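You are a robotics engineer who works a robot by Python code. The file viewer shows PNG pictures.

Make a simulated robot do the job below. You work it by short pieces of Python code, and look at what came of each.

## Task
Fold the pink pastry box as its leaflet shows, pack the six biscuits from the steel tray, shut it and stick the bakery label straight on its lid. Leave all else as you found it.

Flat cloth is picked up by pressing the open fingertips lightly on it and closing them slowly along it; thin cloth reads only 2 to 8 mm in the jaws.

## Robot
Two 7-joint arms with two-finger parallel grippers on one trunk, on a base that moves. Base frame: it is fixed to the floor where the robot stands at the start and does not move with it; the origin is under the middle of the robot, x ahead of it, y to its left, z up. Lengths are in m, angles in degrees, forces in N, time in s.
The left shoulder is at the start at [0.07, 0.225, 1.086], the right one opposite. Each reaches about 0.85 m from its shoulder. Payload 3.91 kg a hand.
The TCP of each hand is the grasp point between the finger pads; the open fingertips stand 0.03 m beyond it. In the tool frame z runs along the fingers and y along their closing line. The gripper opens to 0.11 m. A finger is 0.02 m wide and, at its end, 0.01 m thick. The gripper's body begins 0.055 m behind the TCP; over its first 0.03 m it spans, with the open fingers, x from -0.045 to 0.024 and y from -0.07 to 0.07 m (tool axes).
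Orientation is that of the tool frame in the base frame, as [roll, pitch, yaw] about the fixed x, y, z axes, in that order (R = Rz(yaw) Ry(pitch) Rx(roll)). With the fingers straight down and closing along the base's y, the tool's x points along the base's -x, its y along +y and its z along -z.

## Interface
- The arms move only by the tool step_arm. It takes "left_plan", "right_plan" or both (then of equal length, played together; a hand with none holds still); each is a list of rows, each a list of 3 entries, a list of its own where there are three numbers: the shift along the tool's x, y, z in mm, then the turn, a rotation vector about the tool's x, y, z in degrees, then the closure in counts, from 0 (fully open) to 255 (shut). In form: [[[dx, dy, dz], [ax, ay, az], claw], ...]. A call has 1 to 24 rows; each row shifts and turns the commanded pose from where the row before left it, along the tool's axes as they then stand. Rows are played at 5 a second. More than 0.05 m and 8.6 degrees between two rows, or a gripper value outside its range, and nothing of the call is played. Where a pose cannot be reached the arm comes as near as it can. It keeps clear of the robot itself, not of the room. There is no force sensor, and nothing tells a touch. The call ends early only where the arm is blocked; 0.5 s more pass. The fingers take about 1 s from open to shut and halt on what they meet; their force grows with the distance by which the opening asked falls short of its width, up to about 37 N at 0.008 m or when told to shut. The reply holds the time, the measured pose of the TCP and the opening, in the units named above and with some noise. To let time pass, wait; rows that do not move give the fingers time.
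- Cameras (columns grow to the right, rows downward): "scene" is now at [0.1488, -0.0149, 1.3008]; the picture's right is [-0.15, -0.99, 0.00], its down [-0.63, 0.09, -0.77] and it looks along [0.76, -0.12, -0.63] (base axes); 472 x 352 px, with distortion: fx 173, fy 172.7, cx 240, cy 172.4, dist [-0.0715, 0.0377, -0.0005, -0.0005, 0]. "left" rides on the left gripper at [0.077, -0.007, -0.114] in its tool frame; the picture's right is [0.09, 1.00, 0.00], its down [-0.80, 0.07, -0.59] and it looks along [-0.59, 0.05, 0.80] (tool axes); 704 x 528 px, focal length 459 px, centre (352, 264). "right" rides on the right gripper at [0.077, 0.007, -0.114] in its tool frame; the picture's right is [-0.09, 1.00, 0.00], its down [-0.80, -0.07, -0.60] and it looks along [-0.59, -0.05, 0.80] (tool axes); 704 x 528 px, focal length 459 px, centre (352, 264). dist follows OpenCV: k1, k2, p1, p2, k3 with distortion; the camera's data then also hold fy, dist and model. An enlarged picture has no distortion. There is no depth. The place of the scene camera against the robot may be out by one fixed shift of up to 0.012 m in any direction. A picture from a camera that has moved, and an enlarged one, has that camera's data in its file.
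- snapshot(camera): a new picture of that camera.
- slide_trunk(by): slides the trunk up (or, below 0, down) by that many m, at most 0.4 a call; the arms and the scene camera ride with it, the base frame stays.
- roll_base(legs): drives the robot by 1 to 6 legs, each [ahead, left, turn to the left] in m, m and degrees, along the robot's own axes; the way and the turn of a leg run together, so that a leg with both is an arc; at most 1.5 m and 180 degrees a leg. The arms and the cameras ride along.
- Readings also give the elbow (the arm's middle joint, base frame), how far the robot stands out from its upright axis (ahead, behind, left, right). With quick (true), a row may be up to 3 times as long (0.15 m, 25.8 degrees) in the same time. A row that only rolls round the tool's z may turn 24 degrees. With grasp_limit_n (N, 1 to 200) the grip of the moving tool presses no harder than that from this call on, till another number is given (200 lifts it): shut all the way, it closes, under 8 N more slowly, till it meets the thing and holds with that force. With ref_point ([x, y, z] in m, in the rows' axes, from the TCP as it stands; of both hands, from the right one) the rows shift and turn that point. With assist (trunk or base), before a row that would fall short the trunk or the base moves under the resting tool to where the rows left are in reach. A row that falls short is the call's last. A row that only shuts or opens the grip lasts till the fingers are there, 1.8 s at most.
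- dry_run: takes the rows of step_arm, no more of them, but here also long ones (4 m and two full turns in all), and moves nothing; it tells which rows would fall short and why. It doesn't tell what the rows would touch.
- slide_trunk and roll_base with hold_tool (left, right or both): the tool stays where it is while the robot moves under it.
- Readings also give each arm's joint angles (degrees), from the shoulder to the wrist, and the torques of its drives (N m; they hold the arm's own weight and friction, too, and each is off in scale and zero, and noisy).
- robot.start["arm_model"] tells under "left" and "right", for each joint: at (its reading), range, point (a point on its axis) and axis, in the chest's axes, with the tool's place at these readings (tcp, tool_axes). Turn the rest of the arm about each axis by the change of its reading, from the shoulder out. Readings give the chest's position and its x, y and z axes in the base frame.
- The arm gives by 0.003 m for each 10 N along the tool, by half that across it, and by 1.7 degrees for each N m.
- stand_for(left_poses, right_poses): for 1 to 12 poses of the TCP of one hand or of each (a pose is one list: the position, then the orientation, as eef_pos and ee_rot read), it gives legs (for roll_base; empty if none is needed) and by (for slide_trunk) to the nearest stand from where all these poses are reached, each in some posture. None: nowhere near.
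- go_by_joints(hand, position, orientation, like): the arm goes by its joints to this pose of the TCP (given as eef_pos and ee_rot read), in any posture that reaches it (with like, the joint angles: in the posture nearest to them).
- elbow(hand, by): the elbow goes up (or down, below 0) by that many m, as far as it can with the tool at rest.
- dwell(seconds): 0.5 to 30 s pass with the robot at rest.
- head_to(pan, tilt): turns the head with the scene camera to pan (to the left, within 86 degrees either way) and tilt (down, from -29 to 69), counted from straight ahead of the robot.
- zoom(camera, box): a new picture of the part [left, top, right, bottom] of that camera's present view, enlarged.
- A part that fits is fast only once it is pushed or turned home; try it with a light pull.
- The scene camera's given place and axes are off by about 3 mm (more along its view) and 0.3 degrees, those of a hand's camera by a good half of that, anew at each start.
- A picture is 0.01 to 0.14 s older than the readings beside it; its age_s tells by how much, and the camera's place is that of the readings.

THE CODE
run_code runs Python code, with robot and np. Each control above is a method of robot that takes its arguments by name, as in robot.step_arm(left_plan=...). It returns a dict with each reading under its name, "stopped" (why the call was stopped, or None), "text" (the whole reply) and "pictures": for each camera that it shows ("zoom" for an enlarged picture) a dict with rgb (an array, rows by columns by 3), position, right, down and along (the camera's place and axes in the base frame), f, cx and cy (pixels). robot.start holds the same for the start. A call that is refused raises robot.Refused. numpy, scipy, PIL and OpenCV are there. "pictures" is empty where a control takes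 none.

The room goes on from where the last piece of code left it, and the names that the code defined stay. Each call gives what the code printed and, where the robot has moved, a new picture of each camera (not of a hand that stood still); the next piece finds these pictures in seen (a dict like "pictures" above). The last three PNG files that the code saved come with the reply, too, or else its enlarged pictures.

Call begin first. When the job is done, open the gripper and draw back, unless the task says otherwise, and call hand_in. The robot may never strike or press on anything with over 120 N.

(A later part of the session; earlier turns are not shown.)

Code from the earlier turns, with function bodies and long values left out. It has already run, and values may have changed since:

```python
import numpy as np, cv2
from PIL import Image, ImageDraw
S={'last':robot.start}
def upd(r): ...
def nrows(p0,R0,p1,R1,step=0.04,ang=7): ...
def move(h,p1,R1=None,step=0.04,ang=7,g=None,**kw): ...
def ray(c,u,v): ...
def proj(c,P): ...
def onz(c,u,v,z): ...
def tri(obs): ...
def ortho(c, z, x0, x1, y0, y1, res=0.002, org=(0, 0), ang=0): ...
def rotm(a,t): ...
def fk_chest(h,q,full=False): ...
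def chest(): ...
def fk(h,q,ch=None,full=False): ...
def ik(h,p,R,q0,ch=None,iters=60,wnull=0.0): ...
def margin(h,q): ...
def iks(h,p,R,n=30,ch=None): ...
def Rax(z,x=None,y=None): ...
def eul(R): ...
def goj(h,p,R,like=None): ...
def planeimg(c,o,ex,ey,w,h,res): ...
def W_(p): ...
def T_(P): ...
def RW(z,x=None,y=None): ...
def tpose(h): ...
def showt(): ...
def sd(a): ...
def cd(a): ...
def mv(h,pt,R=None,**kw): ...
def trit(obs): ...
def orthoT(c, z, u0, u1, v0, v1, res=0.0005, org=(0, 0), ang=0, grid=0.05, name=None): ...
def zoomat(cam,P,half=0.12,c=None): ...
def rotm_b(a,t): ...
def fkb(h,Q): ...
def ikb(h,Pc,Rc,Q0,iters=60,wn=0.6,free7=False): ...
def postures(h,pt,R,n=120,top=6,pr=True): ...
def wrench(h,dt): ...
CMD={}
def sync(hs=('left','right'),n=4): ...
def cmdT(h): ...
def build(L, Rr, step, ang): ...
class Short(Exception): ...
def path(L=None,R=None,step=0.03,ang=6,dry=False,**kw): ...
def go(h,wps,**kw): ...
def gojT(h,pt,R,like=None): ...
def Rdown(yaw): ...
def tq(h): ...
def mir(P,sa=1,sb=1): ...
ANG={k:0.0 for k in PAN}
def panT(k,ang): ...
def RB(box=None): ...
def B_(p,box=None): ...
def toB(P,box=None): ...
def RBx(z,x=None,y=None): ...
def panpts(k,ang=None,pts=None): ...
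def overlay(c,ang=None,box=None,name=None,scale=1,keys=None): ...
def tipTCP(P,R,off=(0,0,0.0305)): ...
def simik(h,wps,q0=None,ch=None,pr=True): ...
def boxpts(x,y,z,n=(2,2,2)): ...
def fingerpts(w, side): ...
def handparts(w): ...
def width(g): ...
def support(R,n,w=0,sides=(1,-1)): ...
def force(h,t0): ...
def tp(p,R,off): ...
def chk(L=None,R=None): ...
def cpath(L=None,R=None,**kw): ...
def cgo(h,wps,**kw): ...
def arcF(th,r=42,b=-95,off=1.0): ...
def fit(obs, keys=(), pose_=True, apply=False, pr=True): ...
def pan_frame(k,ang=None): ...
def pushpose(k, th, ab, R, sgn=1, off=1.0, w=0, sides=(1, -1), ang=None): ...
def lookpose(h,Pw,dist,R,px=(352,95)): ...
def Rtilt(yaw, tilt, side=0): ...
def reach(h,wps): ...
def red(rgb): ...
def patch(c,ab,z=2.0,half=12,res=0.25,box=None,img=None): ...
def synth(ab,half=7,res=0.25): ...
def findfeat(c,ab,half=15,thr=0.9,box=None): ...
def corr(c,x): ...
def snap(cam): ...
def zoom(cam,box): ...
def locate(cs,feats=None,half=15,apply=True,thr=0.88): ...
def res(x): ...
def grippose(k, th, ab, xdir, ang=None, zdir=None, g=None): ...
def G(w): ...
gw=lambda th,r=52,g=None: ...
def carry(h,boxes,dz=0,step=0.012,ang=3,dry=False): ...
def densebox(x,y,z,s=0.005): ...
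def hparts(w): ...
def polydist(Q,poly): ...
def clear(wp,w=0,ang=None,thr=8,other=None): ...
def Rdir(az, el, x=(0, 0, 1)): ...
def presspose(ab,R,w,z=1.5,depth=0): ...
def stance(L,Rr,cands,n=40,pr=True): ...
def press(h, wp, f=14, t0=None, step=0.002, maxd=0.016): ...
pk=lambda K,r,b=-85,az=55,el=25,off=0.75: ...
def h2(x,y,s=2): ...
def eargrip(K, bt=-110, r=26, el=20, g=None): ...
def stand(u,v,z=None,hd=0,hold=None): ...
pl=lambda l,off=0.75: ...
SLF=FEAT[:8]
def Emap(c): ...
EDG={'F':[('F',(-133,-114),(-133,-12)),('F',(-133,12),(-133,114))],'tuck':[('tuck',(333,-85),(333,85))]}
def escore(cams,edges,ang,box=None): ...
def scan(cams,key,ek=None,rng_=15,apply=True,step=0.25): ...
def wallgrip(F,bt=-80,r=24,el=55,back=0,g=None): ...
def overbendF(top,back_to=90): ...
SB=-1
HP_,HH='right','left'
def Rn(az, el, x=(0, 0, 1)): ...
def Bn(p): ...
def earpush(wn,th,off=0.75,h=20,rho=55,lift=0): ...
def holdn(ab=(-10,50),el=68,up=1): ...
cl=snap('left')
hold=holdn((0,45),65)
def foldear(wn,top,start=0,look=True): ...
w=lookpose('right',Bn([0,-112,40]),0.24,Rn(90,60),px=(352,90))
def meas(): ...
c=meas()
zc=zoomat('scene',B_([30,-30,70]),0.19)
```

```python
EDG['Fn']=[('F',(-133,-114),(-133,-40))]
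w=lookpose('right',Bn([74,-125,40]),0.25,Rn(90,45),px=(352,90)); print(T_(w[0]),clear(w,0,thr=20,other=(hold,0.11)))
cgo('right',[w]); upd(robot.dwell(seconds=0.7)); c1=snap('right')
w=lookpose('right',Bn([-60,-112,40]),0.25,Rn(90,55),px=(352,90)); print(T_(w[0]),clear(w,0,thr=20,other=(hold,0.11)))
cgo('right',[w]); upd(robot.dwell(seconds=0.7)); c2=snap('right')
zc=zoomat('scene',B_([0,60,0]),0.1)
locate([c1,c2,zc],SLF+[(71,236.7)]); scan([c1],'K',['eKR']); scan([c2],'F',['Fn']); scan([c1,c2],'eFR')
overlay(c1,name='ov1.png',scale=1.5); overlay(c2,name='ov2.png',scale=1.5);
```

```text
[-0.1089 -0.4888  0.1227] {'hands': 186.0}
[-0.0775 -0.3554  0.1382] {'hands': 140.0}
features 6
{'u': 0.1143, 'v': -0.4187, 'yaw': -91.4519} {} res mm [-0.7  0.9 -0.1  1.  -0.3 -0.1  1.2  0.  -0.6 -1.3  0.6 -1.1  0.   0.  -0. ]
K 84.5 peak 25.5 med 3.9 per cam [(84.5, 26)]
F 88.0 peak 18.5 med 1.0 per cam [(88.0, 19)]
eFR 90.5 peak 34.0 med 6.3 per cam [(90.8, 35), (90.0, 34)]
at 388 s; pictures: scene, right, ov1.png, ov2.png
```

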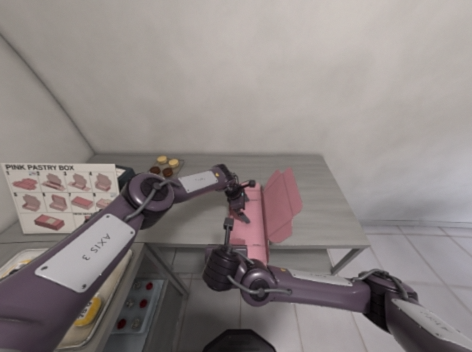

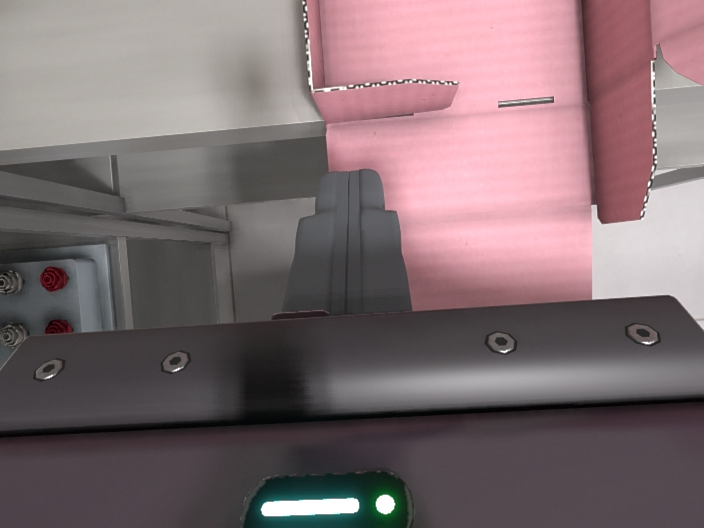

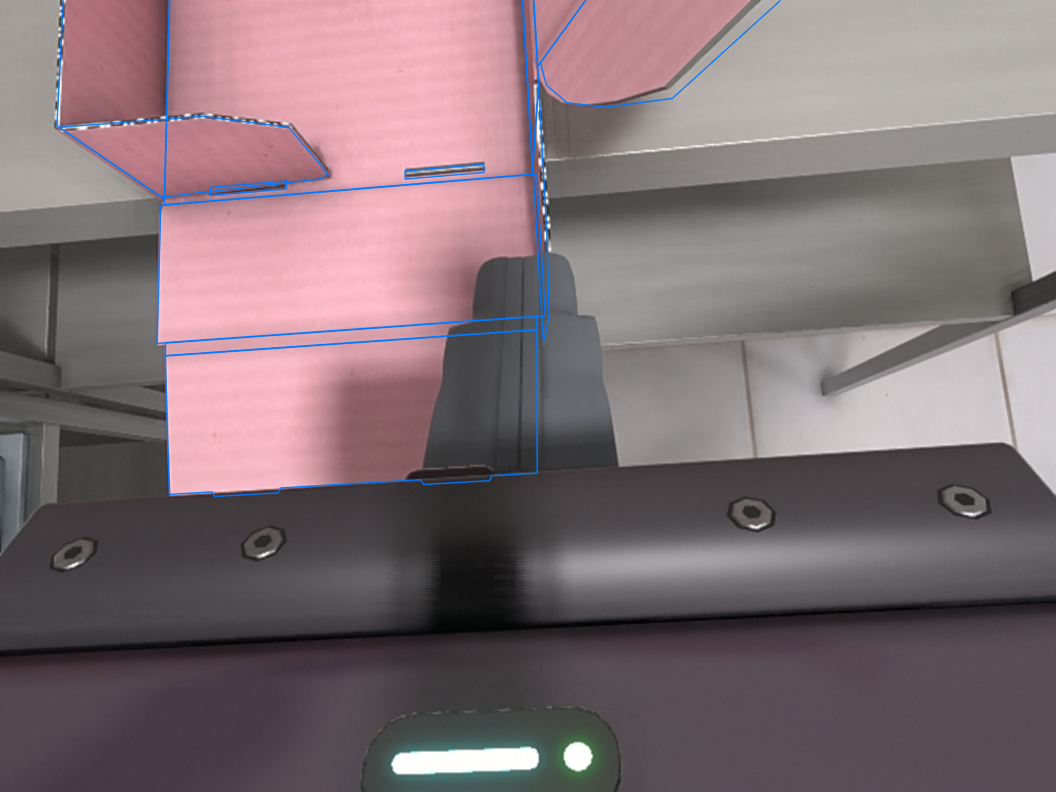

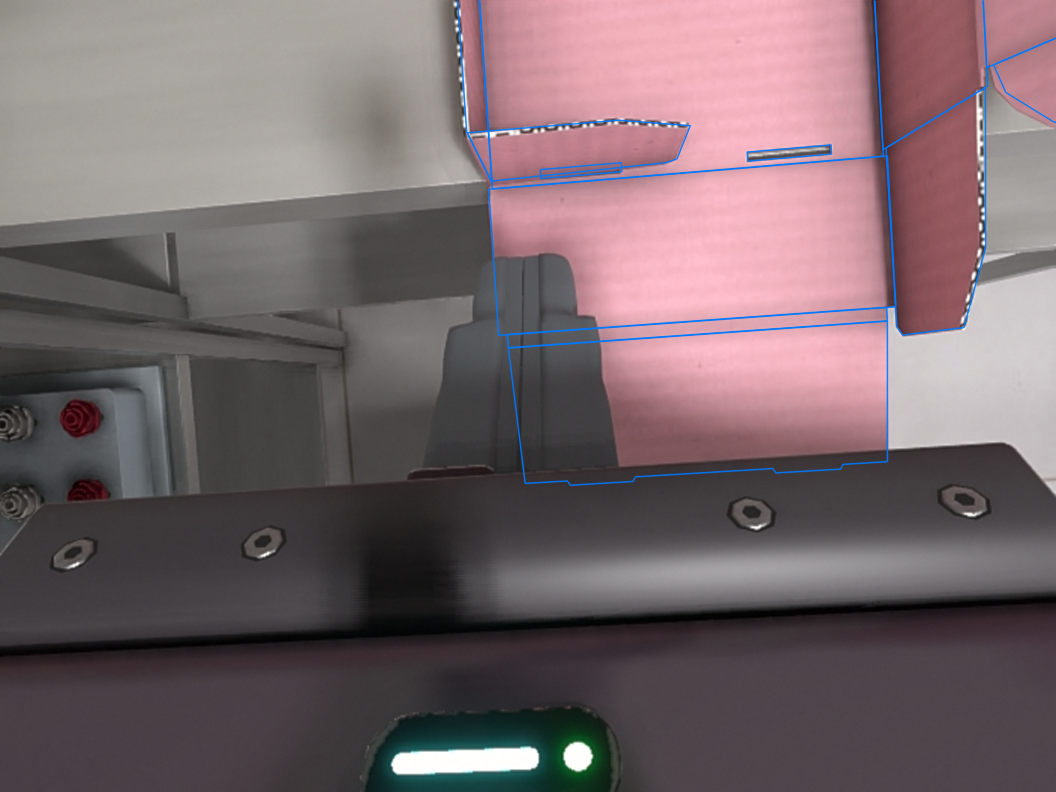

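```python
ANG['lid']=-23
pk=lambda K,off=0.75: pushpose('K',K,(76+44,-88),Rdir(140,22),off=off)
for K in (84,105): print(clear(pk(K),0,{**ANG,'K':K},thr=10,other=(hold,0.11)),clear(hold,0.11,{**ANG,'K':K},thr=15))
via=[(B_([40,-240,120]),Rdir(100,45),255),(B_([150,-215,70]),Rdir(120,25),255)]
for w in via: print(clear(w,0,thr=20))
cgo('right',via+[pk(84,25)]); cgo('right',[pk(84),pk(95),pk(105)],step=0.004); go('right',[pk(95),pk(88),pk(80),pk(80,25)],step=0.002)
w=lookpose('right',Bn([74,-125,40]),0.25,Rn(90,45),px=(352,90))
cgo('right',[via[1],w]); upd(robot.dwell(seconds=0.7)); c1=snap('right')
locate([c1],SLF); scan([c1],'K',['eKR']); overlay(c1,name='ov1.png',scale=1.5);
```

```text
{'cam:dR': -0.6, 'f+:K': 4.1, 'f-:K': 0.0, 'f-:lid': 9.9, 'hands': 97.0} {'body:F': 8.0, 'f+:table': 1.5, 'f+:floor': -0.3, 'f-:table': 1.5, 'f-:floor': -0.3, 'f-:sL': 12.0}
{'f+:K': 3.6, 'f+:lid': 9.9, 'f-:K': -0.2, 'f-:lid': 6.9, 'hands': 84.0} {'body:F': 8.0, 'f+:table': 1.5, 'f+:floor': -0.3, 'f-:table': 1.5, 'f-:floor': -0.3, 'f-:sL': 12.0}
{}
{}
right hand would fall short: row 7, 8, 9, 10, 11, 12, 13 (row 7: joint 3, 5 at its end (1 is at the shoulder); short by 0.027 m and 6.0 degrees; another posture of the arm reaches the last pose; with assist the robot looks for a place from which the rows are in reach)
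Traceback (most recent call last):
  File "code68", line 7, in <module>
    cgo('right',via+[pk(84,25)]); cgo('right',[pk(84),pk(95),pk(105)],step=0.004); go('right',[pk(95),pk(88),pk(80),pk(80,25)],step=0.002)
    ~~~^^^^^^^^^^^^^^^^^^^^^^^^^
  File "code30", line 8, in cgo
    def cgo(h,wps,**kw): return cpath(**{'L' if h=='left' else 'R':wps},**kw)
                                ~~~~~^^^^^^^^^^^^^^^^^^^^^^^^^^^^^^^^^^^^^^^^
  File "code30", line 7, in cpath
    chk(L,R); return path(L,R,**kw)
    ~~~^^^^^
  File "code30", line 5, in chk
    if 'every row is in reach' not in t: print(t); raise Short()
                                                   ^^^^^^^^^^^^^
Short
at 388 s; pictures: scene
```

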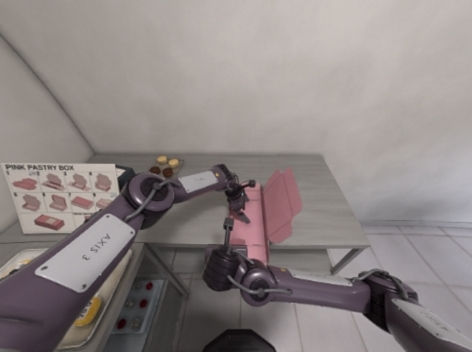

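```python
ANG['K']=85
wps=[(B_([70,-235,120]),Rdir(105,50),255),earpush('K',0,20,lift=30),earpush('K',0,16)]
for w in wps: print(clear(w,0,thr=15))
for th in (0,45,90,133): print(th,clear(earpush('K',th),0,{**ANG,'eKR':th},thr=10,other=(hold,0.11)))
cgo('right',wps,step=0.02)
foldear('K',135)
w=lookpose('right',Bn([0,-112,40]),0.24,Rn(90,60),px=(352,90))
cgo('right',[w]); upd(robot.dwell(seconds=0.7))
c=snap('right'); scan([c],'eKR'); scan([c],'eFR'); scan([c],'K',['eKR'],rng_=8); scan([c],'eKR'); overlay(c,name='ov2.png',scale=1.5);
```

```text
{}
{}
{'cam:dR': 10.0}
0 {'f+:eKR': 6.0, 'f-:eKR': -0.2, 'hands': 157.0}
45 {'f+:eKR': 2.1, 'f+:sR': 9.8, 'f-:eKR': -0.2, 'f-:sR': 9.8, 'hands': 133.0}
90 {'f+:eKR': -0.2, 'f-:eKR': 0.7, 'hands': 92.0}
133 {'body:dR': 9.9, 'f+:eKR': 0.0, 'f-:eKR': 4.3, 'hands': 55.0}
eKR 94.2 peak 33.9 med 7.4 per cam [(94.2, 34)]
eFR 91.0 peak 35.0 med 8.1 per cam [(91.0, 35)]
K 84.0 peak 34.1 med 30.8 per cam [(84.0, 34)]
eKR 94.0 peak 34.3 med 7.5 per cam [(94.0, 34)]
at 404 s; pictures: scene, right, ov1.png, ov2.png
```

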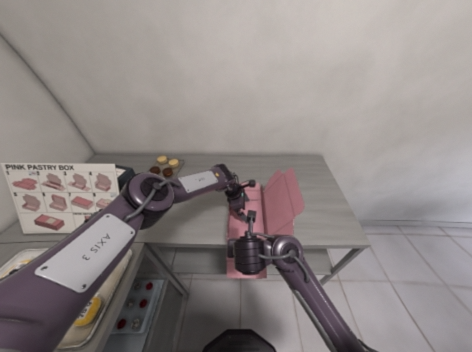

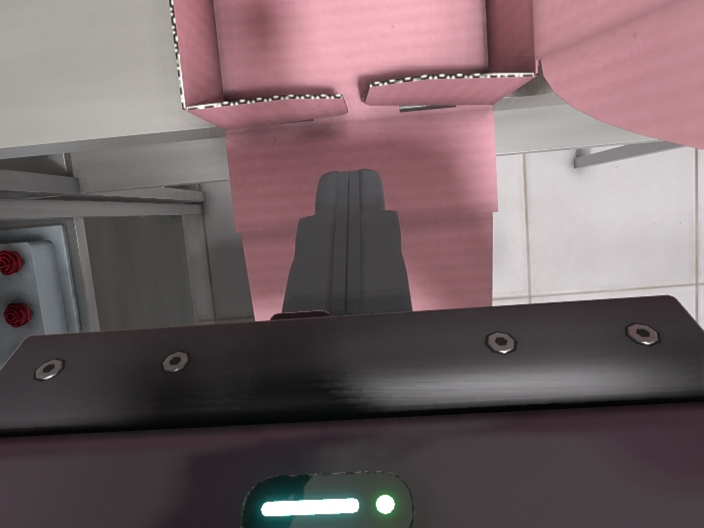

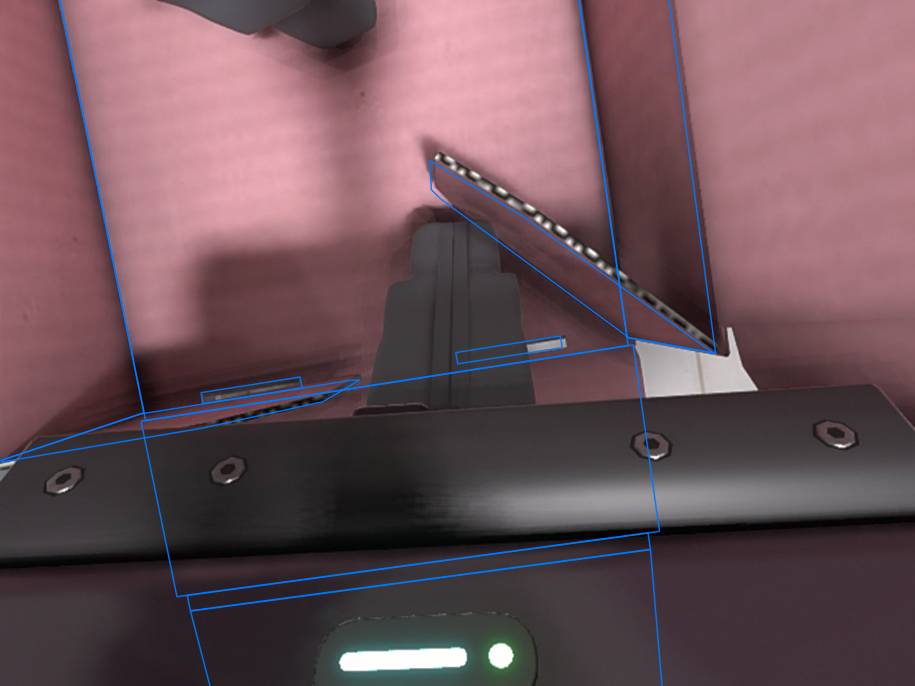

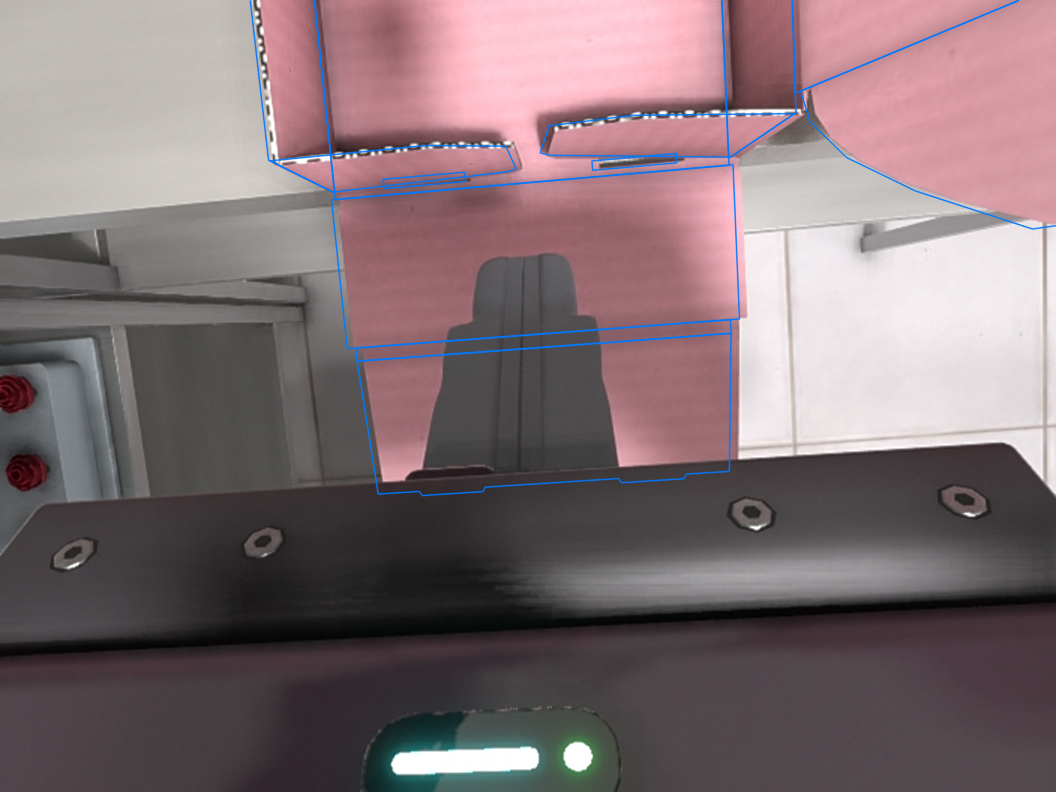

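```python
ANG.update(K=85,F=88,eKR=93,eFR=90)
p,R=CMD['left']; cgo('left',[(p+[0,0,0.02],R,None),(p+[0,0,0.04]-R.apply([0,0,0.08]),R,None)],step=0.015)
parkR=(W_([-0.03,-0.80,0.26]),RW([0.25,0.15,-1],x=[1,0,0]),255)
wp=[(W_([-0.07,-0.45,0.22]),Rdir(90,60),255),(W_([-0.04,-0.65,0.29]),RW([0.35,0.15,-1],x=[1,0,0]),255),parkR]
print(go('right',wp,dry=True)['text'])
gv=lambda r=52,g=None,b=20: grippose('F',ANG['F'],(-76-r,b),(0,1),zdir=(1,0),g=g)
print(go('left',[gv(125,G(0.03)),gv()],dry=True)['text'])
cl=snap('left'); zc=zoomat('scene',B_([0,0,30]),0.19); locate([cl,zc],SLF+[(71,236.7),(-71,236.7)]); overlay(zc,name='ov2.png',scale=2);
```

```text
right hand would fall short: row 9, 10, 11, 12, 13, 14, 15, 16, 17, 18 (row 9: joint 6, 7 at its end (1 is at the shoulder); short by 0.018 m and 1.0 degrees; another posture of the arm reaches the last pose; with assist the robot looks for a place from which the rows are in reach)
every row is in reach
features 4
{'u': 0.1134, 'v': -0.4171, 'yaw': -91.4005} {} res mm [ 0.4  0.4 -0.  -0.6 -0.3  0.  -0.2 -0.1 -0.   0.   0. ]
at 406 s; pictures: scene, left, ov2.png
```

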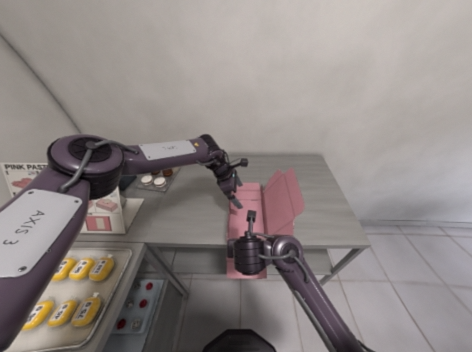

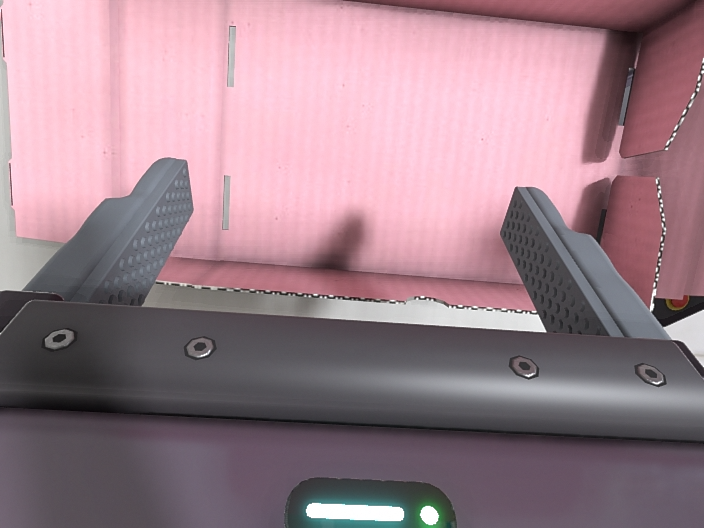

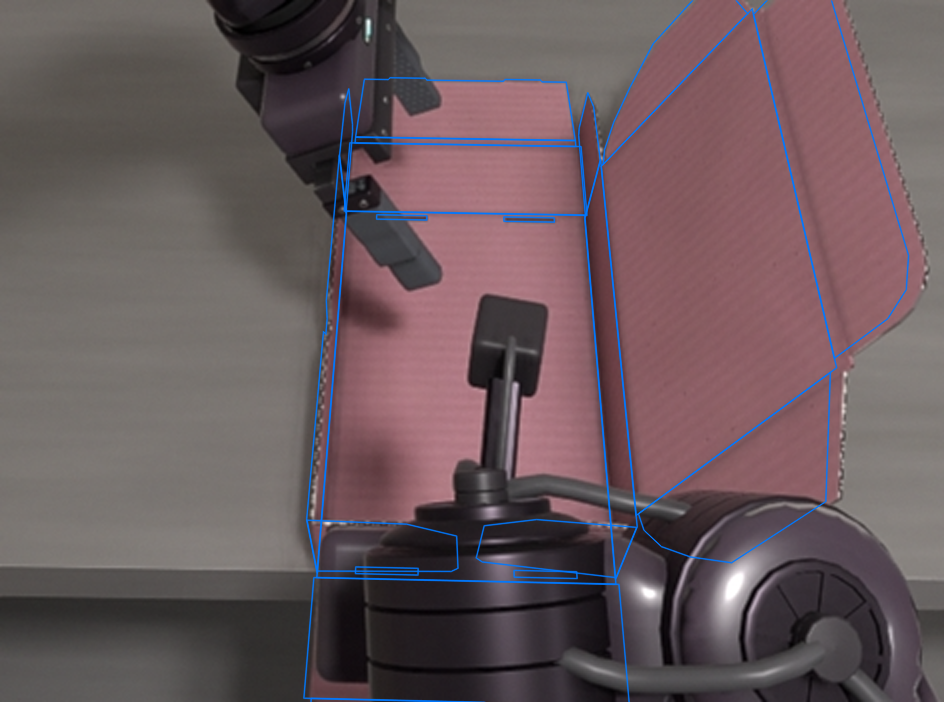

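```python
wp=[(W_([-0.10,-0.46,0.16]),RW([cd(45),0.15,-sd(45)],x=[0,0,1]),255),(W_([-0.10,-0.66,0.18]),RW([cd(30),0.3,-sd(30)],x=[0,0,1]),255),(W_([-0.06,-0.85,0.22]),RW([cd(30),0.3,-sd(30)],x=[0,0,1]),255)]
for w in wp: print(clear(w,0,thr=25))
cgo('right',wp)
cgo('left',[gv(130,G(0.03))])
stand(-0.43,-0.56,hold='left'); showt()
tg=[dict(u=0.125,v=-0.47,yaw=-45),dict(u=0.125,v=-0.48,yaw=45),dict(u=0.112,v=-0.48,yaw=90)]
print(go('left',[gv()],dry=True)['text'])
```

```text
{}
{}
{}
right hand would fall short: row 6, 7, 8, 9, 10, 11, 12, 13, 14, 15, 16, 17, 18 (row 6: joint 3, 4 at its end (1 is at the shoulder); short by 0.012 m and 1.0 degrees; another posture of the arm reaches the last pose; with assist the robot looks for a place from which the rows are in reach)
Traceback (most recent call last):
  File "code71", line 4, in <module>
    cgo('right',wp)
    ~~~^^^^^^^^^^^^
  File "code30", line 8, in cgo
    def cgo(h,wps,**kw): return cpath(**{'L' if h=='left' else 'R':wps},**kw)
                                ~~~~~^^^^^^^^^^^^^^^^^^^^^^^^^^^^^^^^^^^^^^^^
  File "code30", line 7, in cpath
    chk(L,R); return path(L,R,**kw)
    ~~~^^^^^
  File "code30", line 5, in chk
    if 'every row is in reach' not in t: print(t); raise Short()
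                                                   ^^^^^^^^^^^^^
Short
at 406 s; pictures: scene
```

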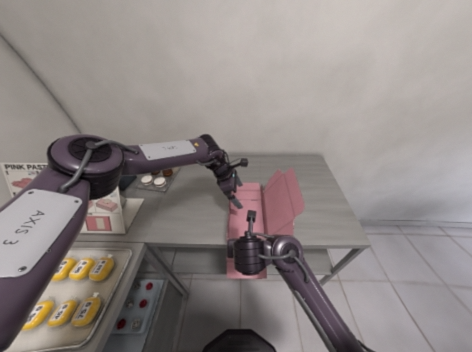

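```python
cgo('left',[(W_([0.14,-0.27,0.22]),RW([0,-0.2,-1],x=[1,0,0]),0)])
stand(-0.66,-0.385); showt()
def rel(x,y,z):
    c=T_(S['last']['chest position']); return [c[0]+x,c[1]+y,z]
QO={'right':[103,41,-115,98,-72,8,-33],'left':[103,41,-115,98,-72,8,-33]}
def to_out(h,z=0.27,y=0.33,x=0.45):
    s=1 if h=='left' else -1; pt=rel(x,s*y,z); R=RW([0.2,-s*0.2,-1],x=[1,0,0])
    q,e=ik(h,W_(pt),R,QO[h],wnull=0.5); print(h,q.round(0),e); gojT(h,pt,R,q)
to_out('right'); showt()
```

```text
left T [-0.0572 -0.27    0.2194] x [ 1.   -0.    0.01] y [-0.   -0.98  0.2 ] z [ 0.   -0.2  -0.98] w 0.1097 q [100.8, 21.6, -108.0, 65.5, -72.3, 22.7, -43.6]
right T [-0.2641 -0.4098  0.135 ] x [ 0.87 -0.02  0.5 ] y [-0.03 -1.    0.  ] z [ 0.5  -0.01 -0.87] w 0.0 q [3.3, 7.5, -33.0, 121.0, -61.8, -100.3, -84.6]
t 414.4 chestT [-0.6573 -0.381   0.4668] hdg -36.0
right [ 109.   77. -100.  112.  -80.   10.  -53.] 6.628009412847203e-08
left T [-0.0581 -0.2727  0.2196] x [ 1.   -0.    0.01] y [-0.   -0.98  0.2 ] z [ 0.   -0.2  -0.98] w 0.1097 q [100.2, 21.7, -107.5, 65.5, -72.5, 22.1, -43.8]
right T [-0.2083 -0.7121  0.2698] x [ 0.98 -0.04  0.19] y [ 0.   -0.98 -0.2 ] z [ 0.19  0.19 -0.96] w 0.0 q [112.3, 77.2, -104.2, 112.6, -79.5, 10.0, -52.4]
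t 419.4 chestT [-0.6572 -0.384   0.4713] hdg -36.0
at 419 s; pictures: scene, right, left
```

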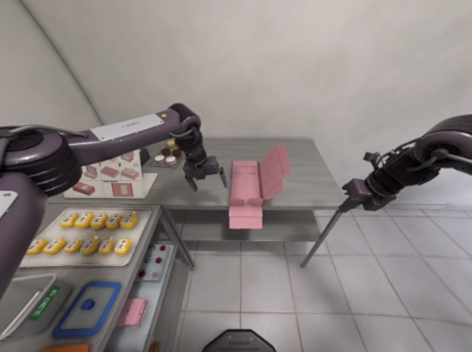

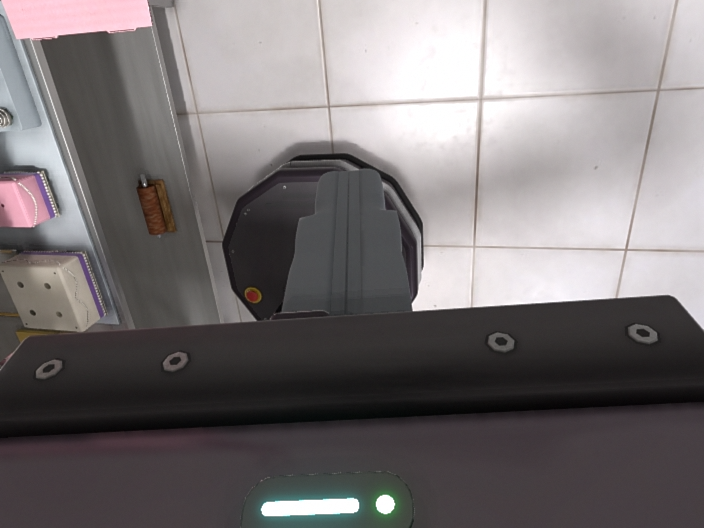

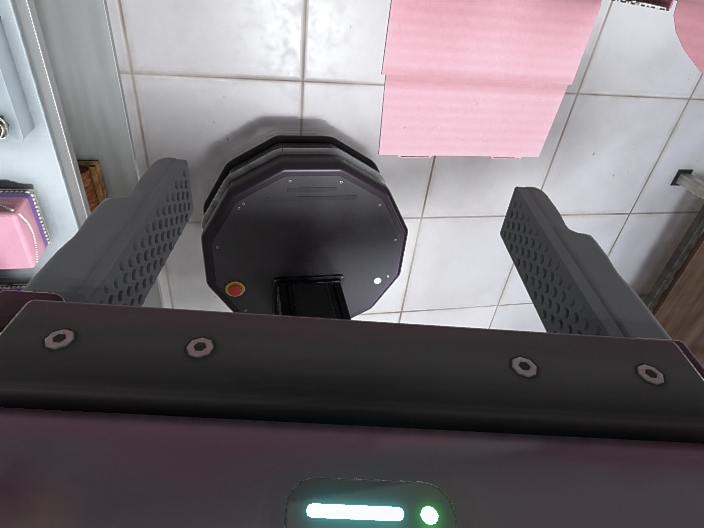

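```python
cgo('left',[(W_(rel(0.54,0.22,0.22)),RW([0,0,-1],x=[1,0,0]),G(0.03))])
stand(-0.41,-0.56); showt()
cl=snap('left'); zc=zoomat('scene',B_([0,0,30]),0.19); locate([cl,zc],SLF+[(71,236.7),(-71,236.7)]); scan([cl],'F',rng_=6)
cgo('left',[gv(125)]); cgo('left',[gv()],step=0.015)
print(carry('left',[dict(u=0.125,v=-0.47,yaw=-45),dict(u=0.125,v=-0.48,yaw=45),dict(u=0.112,v=-0.48,yaw=90)],dry=True))
```

```text
left T [ 0.1376 -0.3423  0.2195] x [1.   0.01 0.  ] y [ 0.01 -1.   -0.01] z [-0.    0.01 -1.  ] w 0.0304 q [110.2, 35.5, -118.4, 86.5, -74.8, 17.1, -40.4]
right T [ 0.049  -0.8861  0.2692] x [ 0.98 -0.03  0.18] y [ 0.   -0.98 -0.2 ] z [ 0.19  0.19 -0.96] w 0.0 q [116.7, 76.9, -109.0, 112.7, -78.6, 10.8, -52.1]
t 425.5 chestT [-0.4006 -0.5608  0.4694] hdg -35.5
features 5
{'u': 0.1132, 'v': -0.4181, 'yaw': -90.9648} {} res mm [ 0.1 -0.4  0.1 -0.5 -0.2  0.3 -0.4 -0.   0.4  0.6 -0.  -0.   0. ]
F 88.8 peak 27.4 med 7.5 per cam [(88.8, 27)]
every row is in reach
at 429 s; pictures: scene, right, left, 486_zoom.png
```

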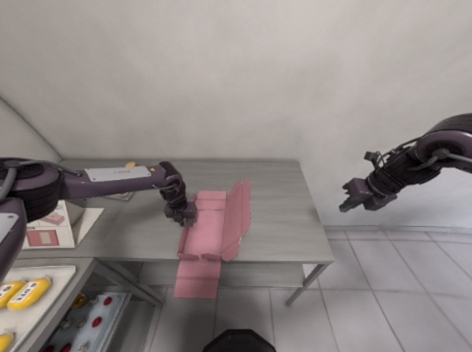

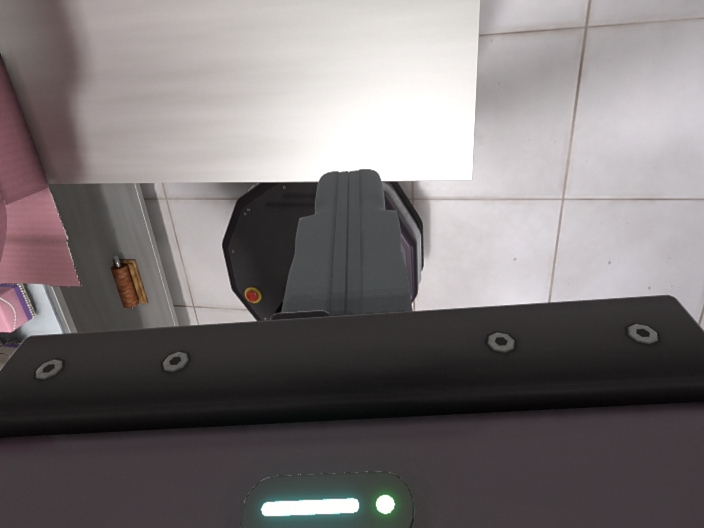

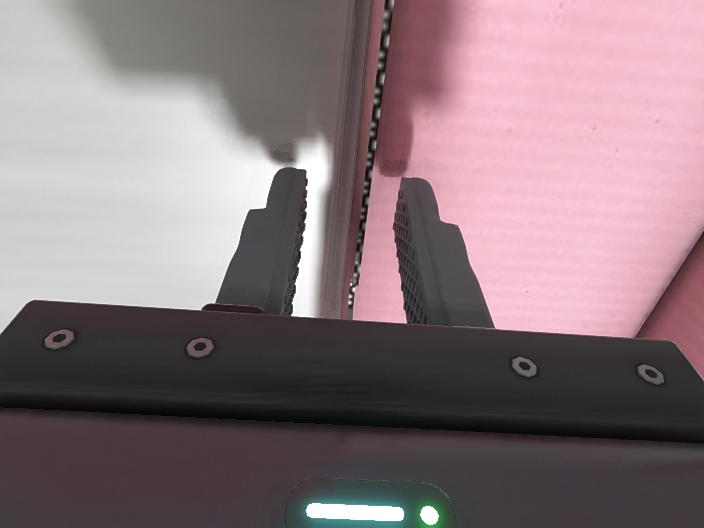

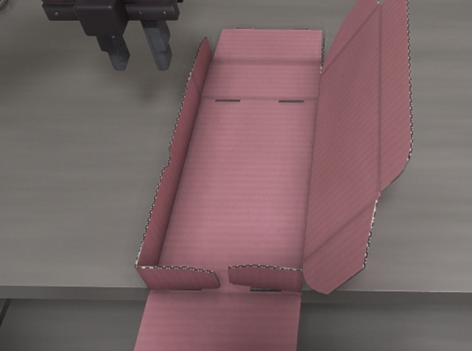

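```python
r=go('left',[(None,None,255)],grasp_limit_n=25); print(r['left_gripper_width'])
carry('left',[dict(u=0.125,v=-0.47,yaw=-45),dict(u=0.125,v=-0.48,yaw=45)],dz=1.0); showt(); print(T_(S['last']['left_elbow']))
zc=zoomat('scene',B_([30,0,50]),0.22); overlay(zc,name='ov2.png',scale=2);
```

```text
0.0019
left T [ 0.0577 -0.5194  0.0528] x [-0.7   0.71  0.  ] y [0.71 0.7  0.02] z [ 0.01  0.01 -1.  ] w 0.0019 q [77.4, 17.1, -101.8, 83.8, -73.5, -11.5, 111.4]
right T [ 0.0492 -0.8868  0.269 ] x [ 0.98 -0.03  0.18] y [ 0.   -0.98 -0.2 ] z [ 0.19  0.19 -0.96] w 0.0 q [117.4, 76.8, -110.0, 112.8, -78.2, 10.7, -52.0]
t 442.8 chestT [-0.4014 -0.5615  0.4707] hdg -35.5
[-0.0544 -0.264   0.402 ]
at 443 s; pictures: scene, left, ov2.png
```

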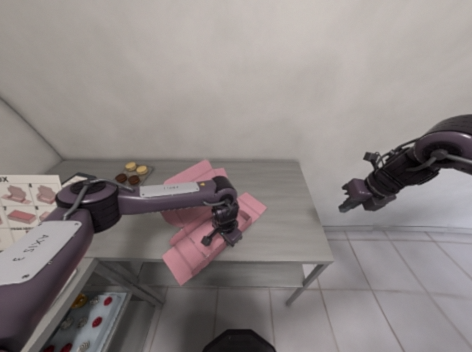

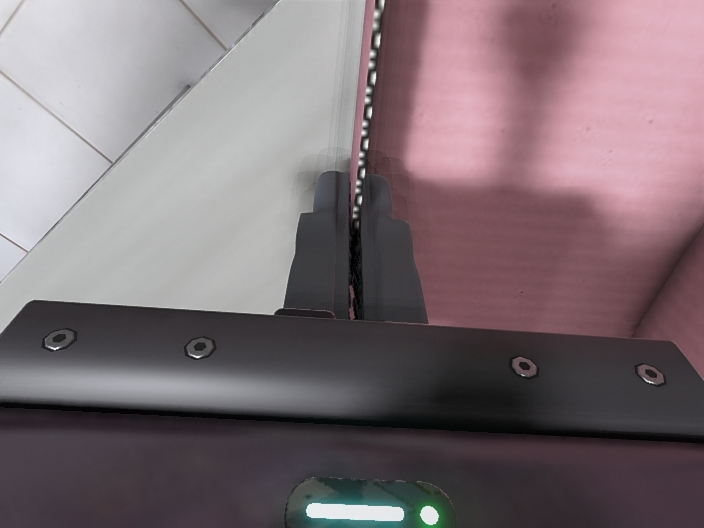

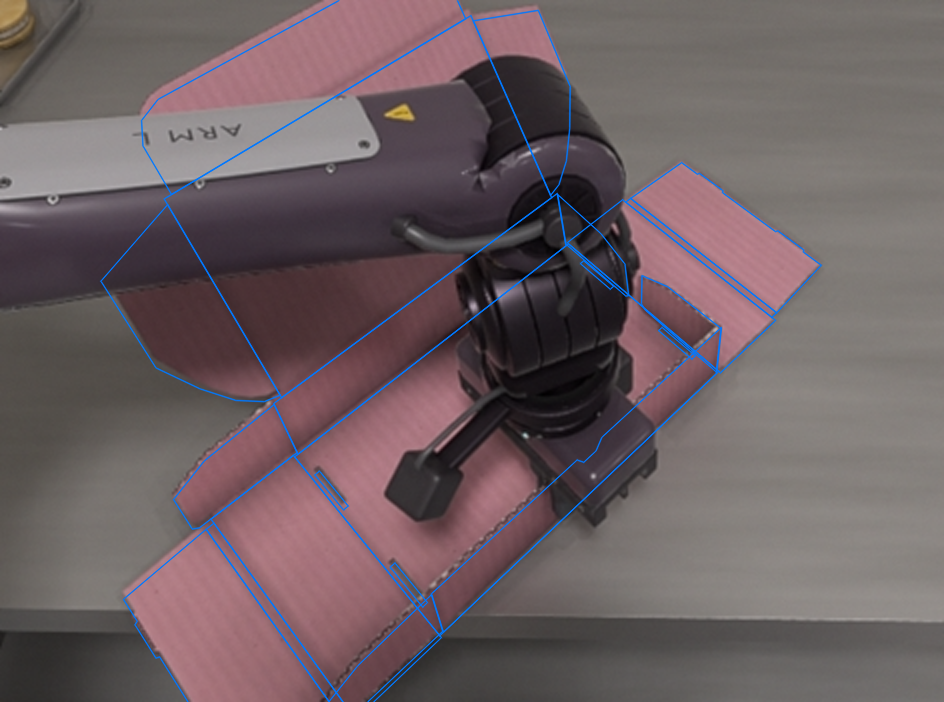

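```python
carry('left',[dict(u=0.112,v=-0.48,yaw=90)],dz=-0.5)
go('left',[(None,None,G(0.03))]); p,R=CMD['left']; cgo('left',[(p+[0,0,0.13],R,None)],step=0.02)
cl=snap('left'); locate([cl],SLF)
stand(-0.68,-0.53); showt()
SB=1; HP_,HH='left','right'
def to_down(h,z=0.15,y=0.03,x=0.42,el=55):
    s=1 if h=='left' else -1; pt=rel(x,s*y,z); R=RW([cd(el),-s*0.05,-sd(el)],x=[0,0,1])
    q,e=ik(h,W_(pt),R,[25,12,-62,108,-11,-92,-100],wnull=0.5); print(h,q.round(0),e); gojT(h,pt,R,q)
go('left',[(None,None,255)]); to_down('left'); showt()
```

```text
features 2
{'u': 0.1144, 'v': -0.4788, 'yaw': 89.555} {} res mm [ 0.3  0.1 -0.3 -0.   0.   0.  -0. ]
left T [-0.1795 -0.5279  0.1835] x [-1.  0.  0.] y [0.   1.   0.02] z [-0.    0.02 -1.  ] w 0.0305 q [101.4, 8.1, -109.7, 81.9, -74.8, 13.2, 163.8]
right T [-0.2238 -0.861   0.2696] x [ 0.98 -0.04  0.18] y [-0.   -0.98 -0.2 ] z [ 0.19  0.19 -0.96] w 0.0 q [115.7, 76.9, -107.6, 112.7, -79.0, 10.6, -52.0]
t 453.2 chestT [-0.6724 -0.5326  0.4693] hdg -36.2
left [  11.   21.  -41.  123.  -37.  -90. -101.] 6.4867959924409825e-06
left T [-0.2523 -0.5022  0.1508] x [ 0.81 -0.07  0.58] y [-0.08 -1.   -0.01] z [ 0.57 -0.04 -0.82] w 0.0 q [10.9, 19.8, -40.8, 123.0, -40.9, -90.5, -98.4]
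right T [-0.224  -0.8609  0.2697] x [ 0.98 -0.04  0.18] y [-0.   -0.98 -0.2 ] z [ 0.19  0.19 -0.96] w 0.0 q [115.4, 76.7, -107.5, 112.4, -78.9, 10.6, -52.2]
t 460.7 chestT [-0.6738 -0.531   0.4695] hdg -36.2
at 461 s; pictures: scene, right, left
```

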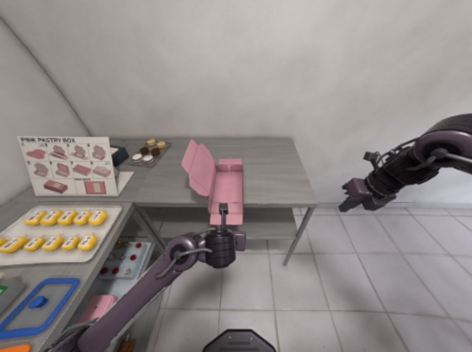

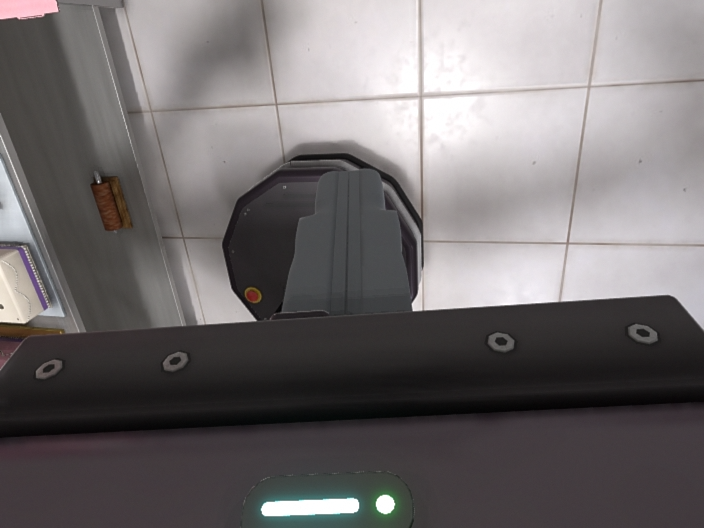

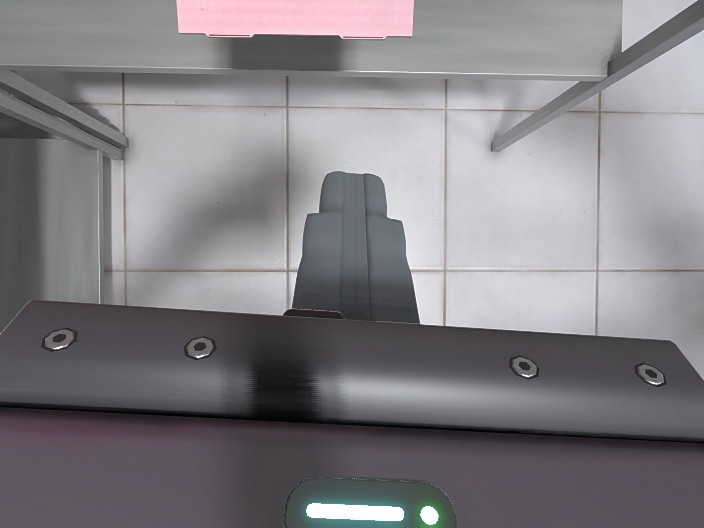

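```python
stand(-0.53,-0.51)
zt=zoomat('left',B_([-40,232,0]),0.035); Image.fromarray(zt['rgb']).save('tab.png')
stand(-0.465,-0.51)
w=lookpose('left',Bn([0,-112,40]),0.24,Rn(90,60),px=(352,90)); cgo('left',[w]); upd(robot.dwell(seconds=0.7))
c=snap('left'); zc=zoomat('scene',B_([20,-30,50]),0.19); locate([c],SLF); scan([c],'K',['eKL']); scan([c],'F',['eFL']); scan([zc],'lid',['tuck','dL']); scan([zc],'eKR'); scan([zc],'eFR')
overlay(c,name='ov1.png',scale=1.5); overlay(zc,name='ov2.png',scale=2); showt()
```

```text
features 3
{'u': 0.1147, 'v': -0.4766, 'yaw': 89.7978} {} res mm [ 0.3  0.1 -0.3 -0.1  0.  -0.   0.   0.   0. ]
K 84.8 peak 34.5 med 2.0 per cam [(84.8, 34)]
F 88.0 peak 35.0 med 3.0 per cam [(88.0, 35)]
lid -24.0 peak 16.1 med 1.4 per cam [(-24.0, 16)]
eKR 91.5 peak 12.7 med 6.3 per cam [(91.5, 13)]
eFR 92.5 peak 13.5 med 6.8 per cam [(92.5, 14)]
left T [-0.0679 -0.4775  0.1369] x [ 0.87 -0.    0.5 ] y [-0. -1. -0.] z [ 0.5   0.   -0.87] w 0.0 q [5.4, 16.9, -39.4, 124.0, -39.2, -95.9, -98.5]
right T [-0.0127 -0.839   0.2704] x [ 0.98 -0.04  0.18] y [-0.   -0.98 -0.19] z [ 0.19  0.19 -0.96] w 0.0 q [115.4, 76.7, -107.5, 112.4, -78.9, 10.6, -52.2]
t 469.2 chestT [-0.4635 -0.5097  0.4691] hdg -36.2
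at 469 s; pictures: scene, right, left, tab.png, ov1.png, ov2.png
```

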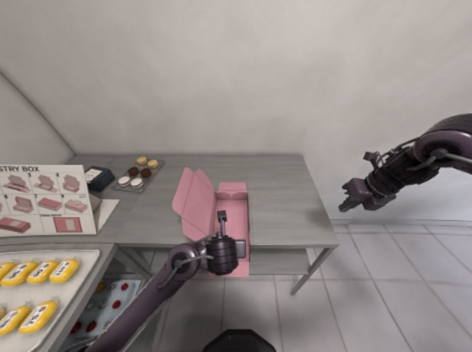

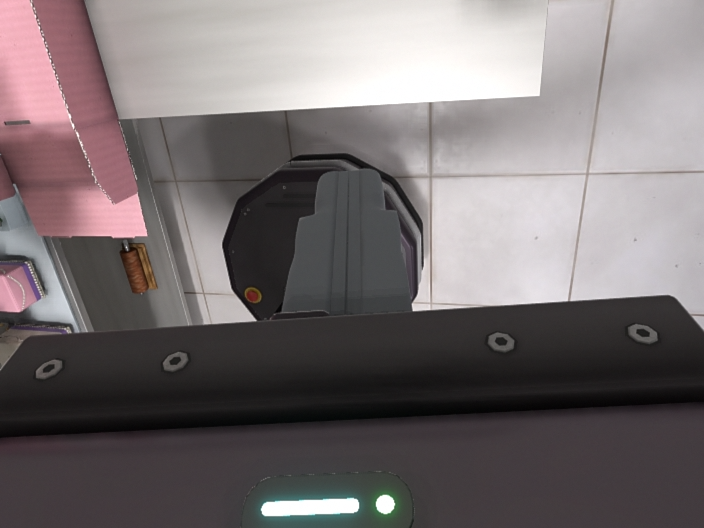

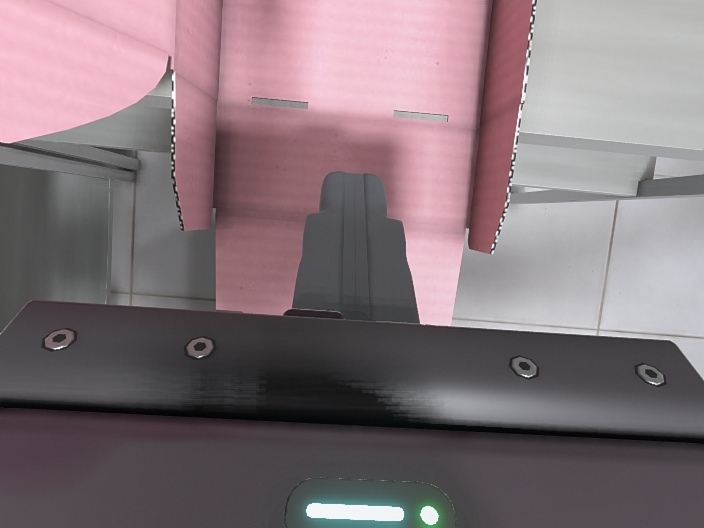

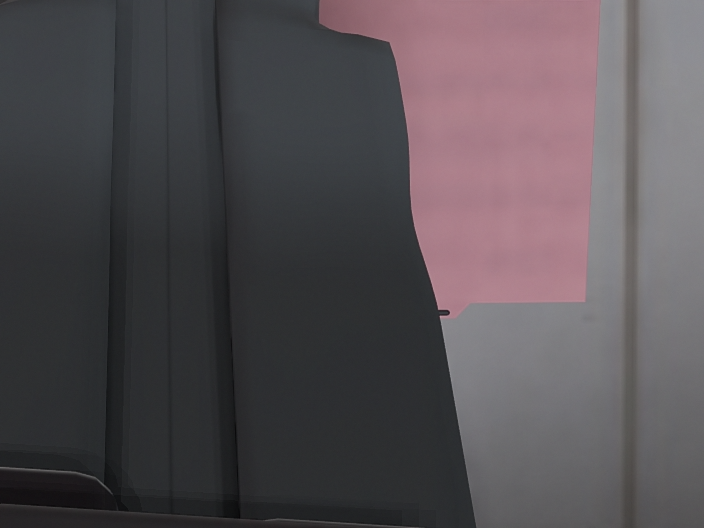

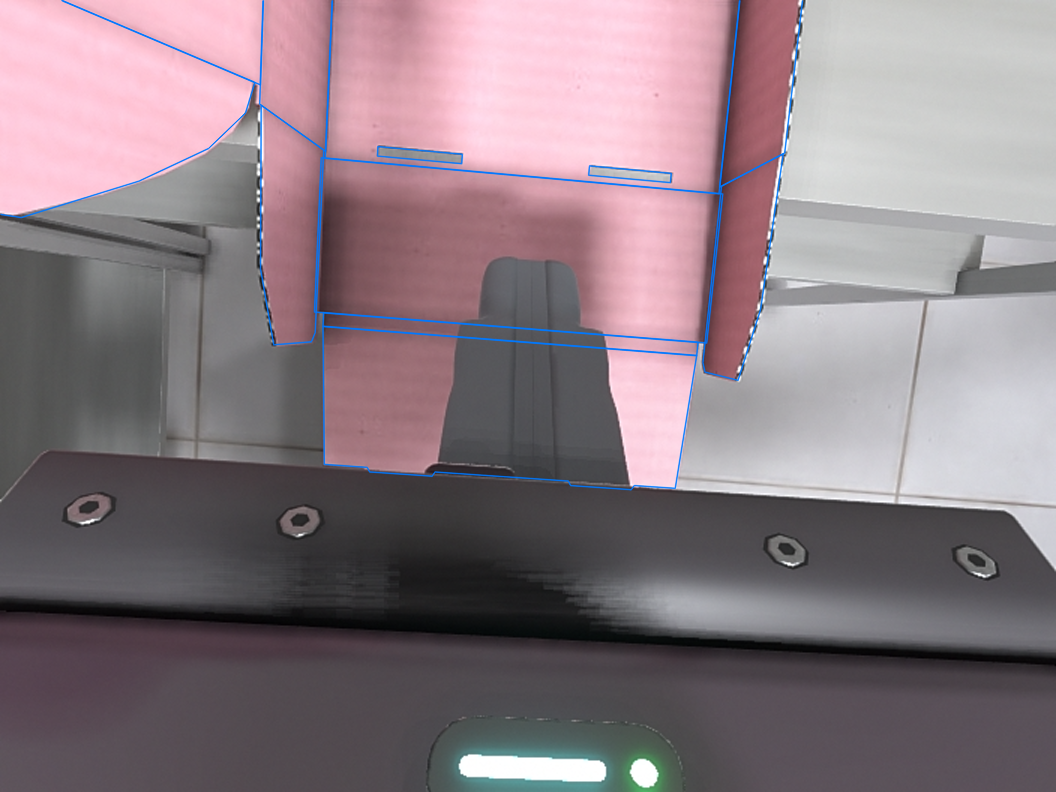

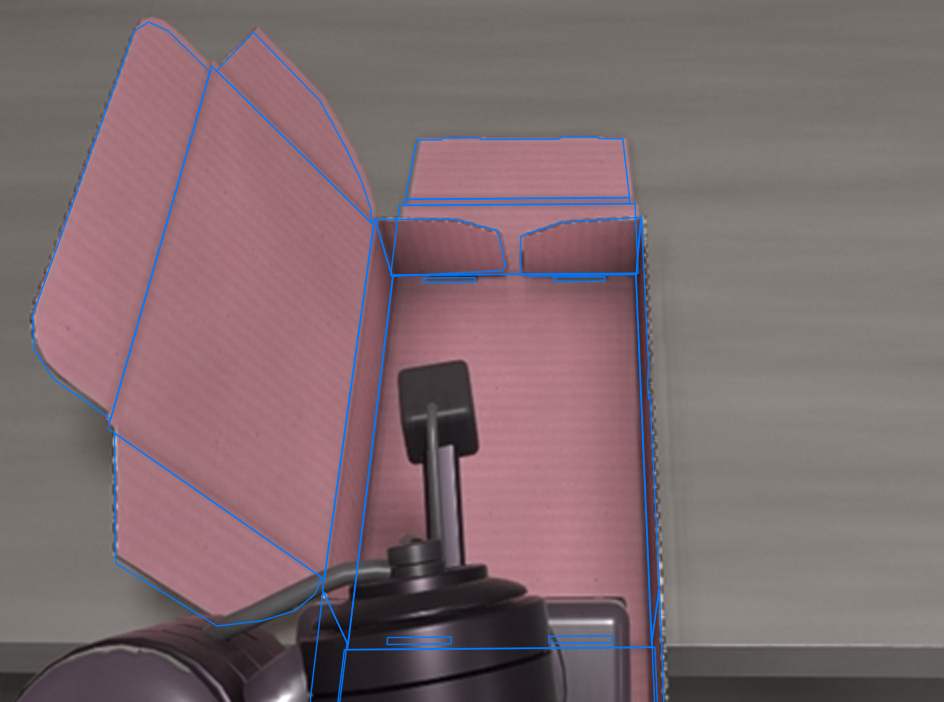

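```python
hold=holdn((0,33),65); print(clear(hold,0.11,thr=12))
for wn in 'FK': print(clear(earpush(wn,133),0,{**ANG,'e'+wn+'L':133},thr=8,other=(hold,0.11)))
wF=[earpush('F',0,18,lift=70),earpush('F',0,18)]+[earpush('F',t) for t in (0,45,90,133)]
print(go('left',wF,dry=True)['text'])
cgo('right',[(hold[0]+[0,0,0.14],hold[1],0)]); cgo('right',[(hold[0]+[0,0,0.02],hold[1],0)],step=0.02); tH=press('right',hold,10)
cgo('left',wF[:2],step=0.02)
foldear('F',134)
w=lookpose('left',Bn([0,-112,40]),0.24,Rn(90,60),px=(352,90))
cgo('left',[w]); upd(robot.dwell(seconds=0.7))
c=snap('left'); locate([c],SLF); scan([c],'F',['F'],rng_=6); scan([c],'eFL'); scan([c],'K',['eKL']); overlay(c,name='ov2.png',scale=1.5);
```

```text
{'body:F': 10.2, 'f+:table': 1.5, 'f+:floor': -0.3, 'f+:eFR': 10.1, 'f+:eKR': 11.4, 'f-:table': 1.5, 'f-:floor': -0.3}
{'f+:eFL': -0.0, 'f-:eFL': 2.7, 'hands': 40.0}
{'f+:eKL': 4.3, 'f-:eKL': 0.0, 'hands': 46.0}
every row is in reach
press right depth 0.008 F [-2.5  0.3 10.9] gap mm [-0.1  0.6 -1.2]
features 1
F 86.2 peak 7.4 med 0.8 per cam [(86.2, 7)]
eFL 89.8 peak 33.2 med 8.1 per cam [(89.8, 33)]
K 86.2 peak 33.8 med 2.2 per cam [(86.2, 34)]
at 495 s; pictures: scene, right, ov1.png, ov2.png
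```

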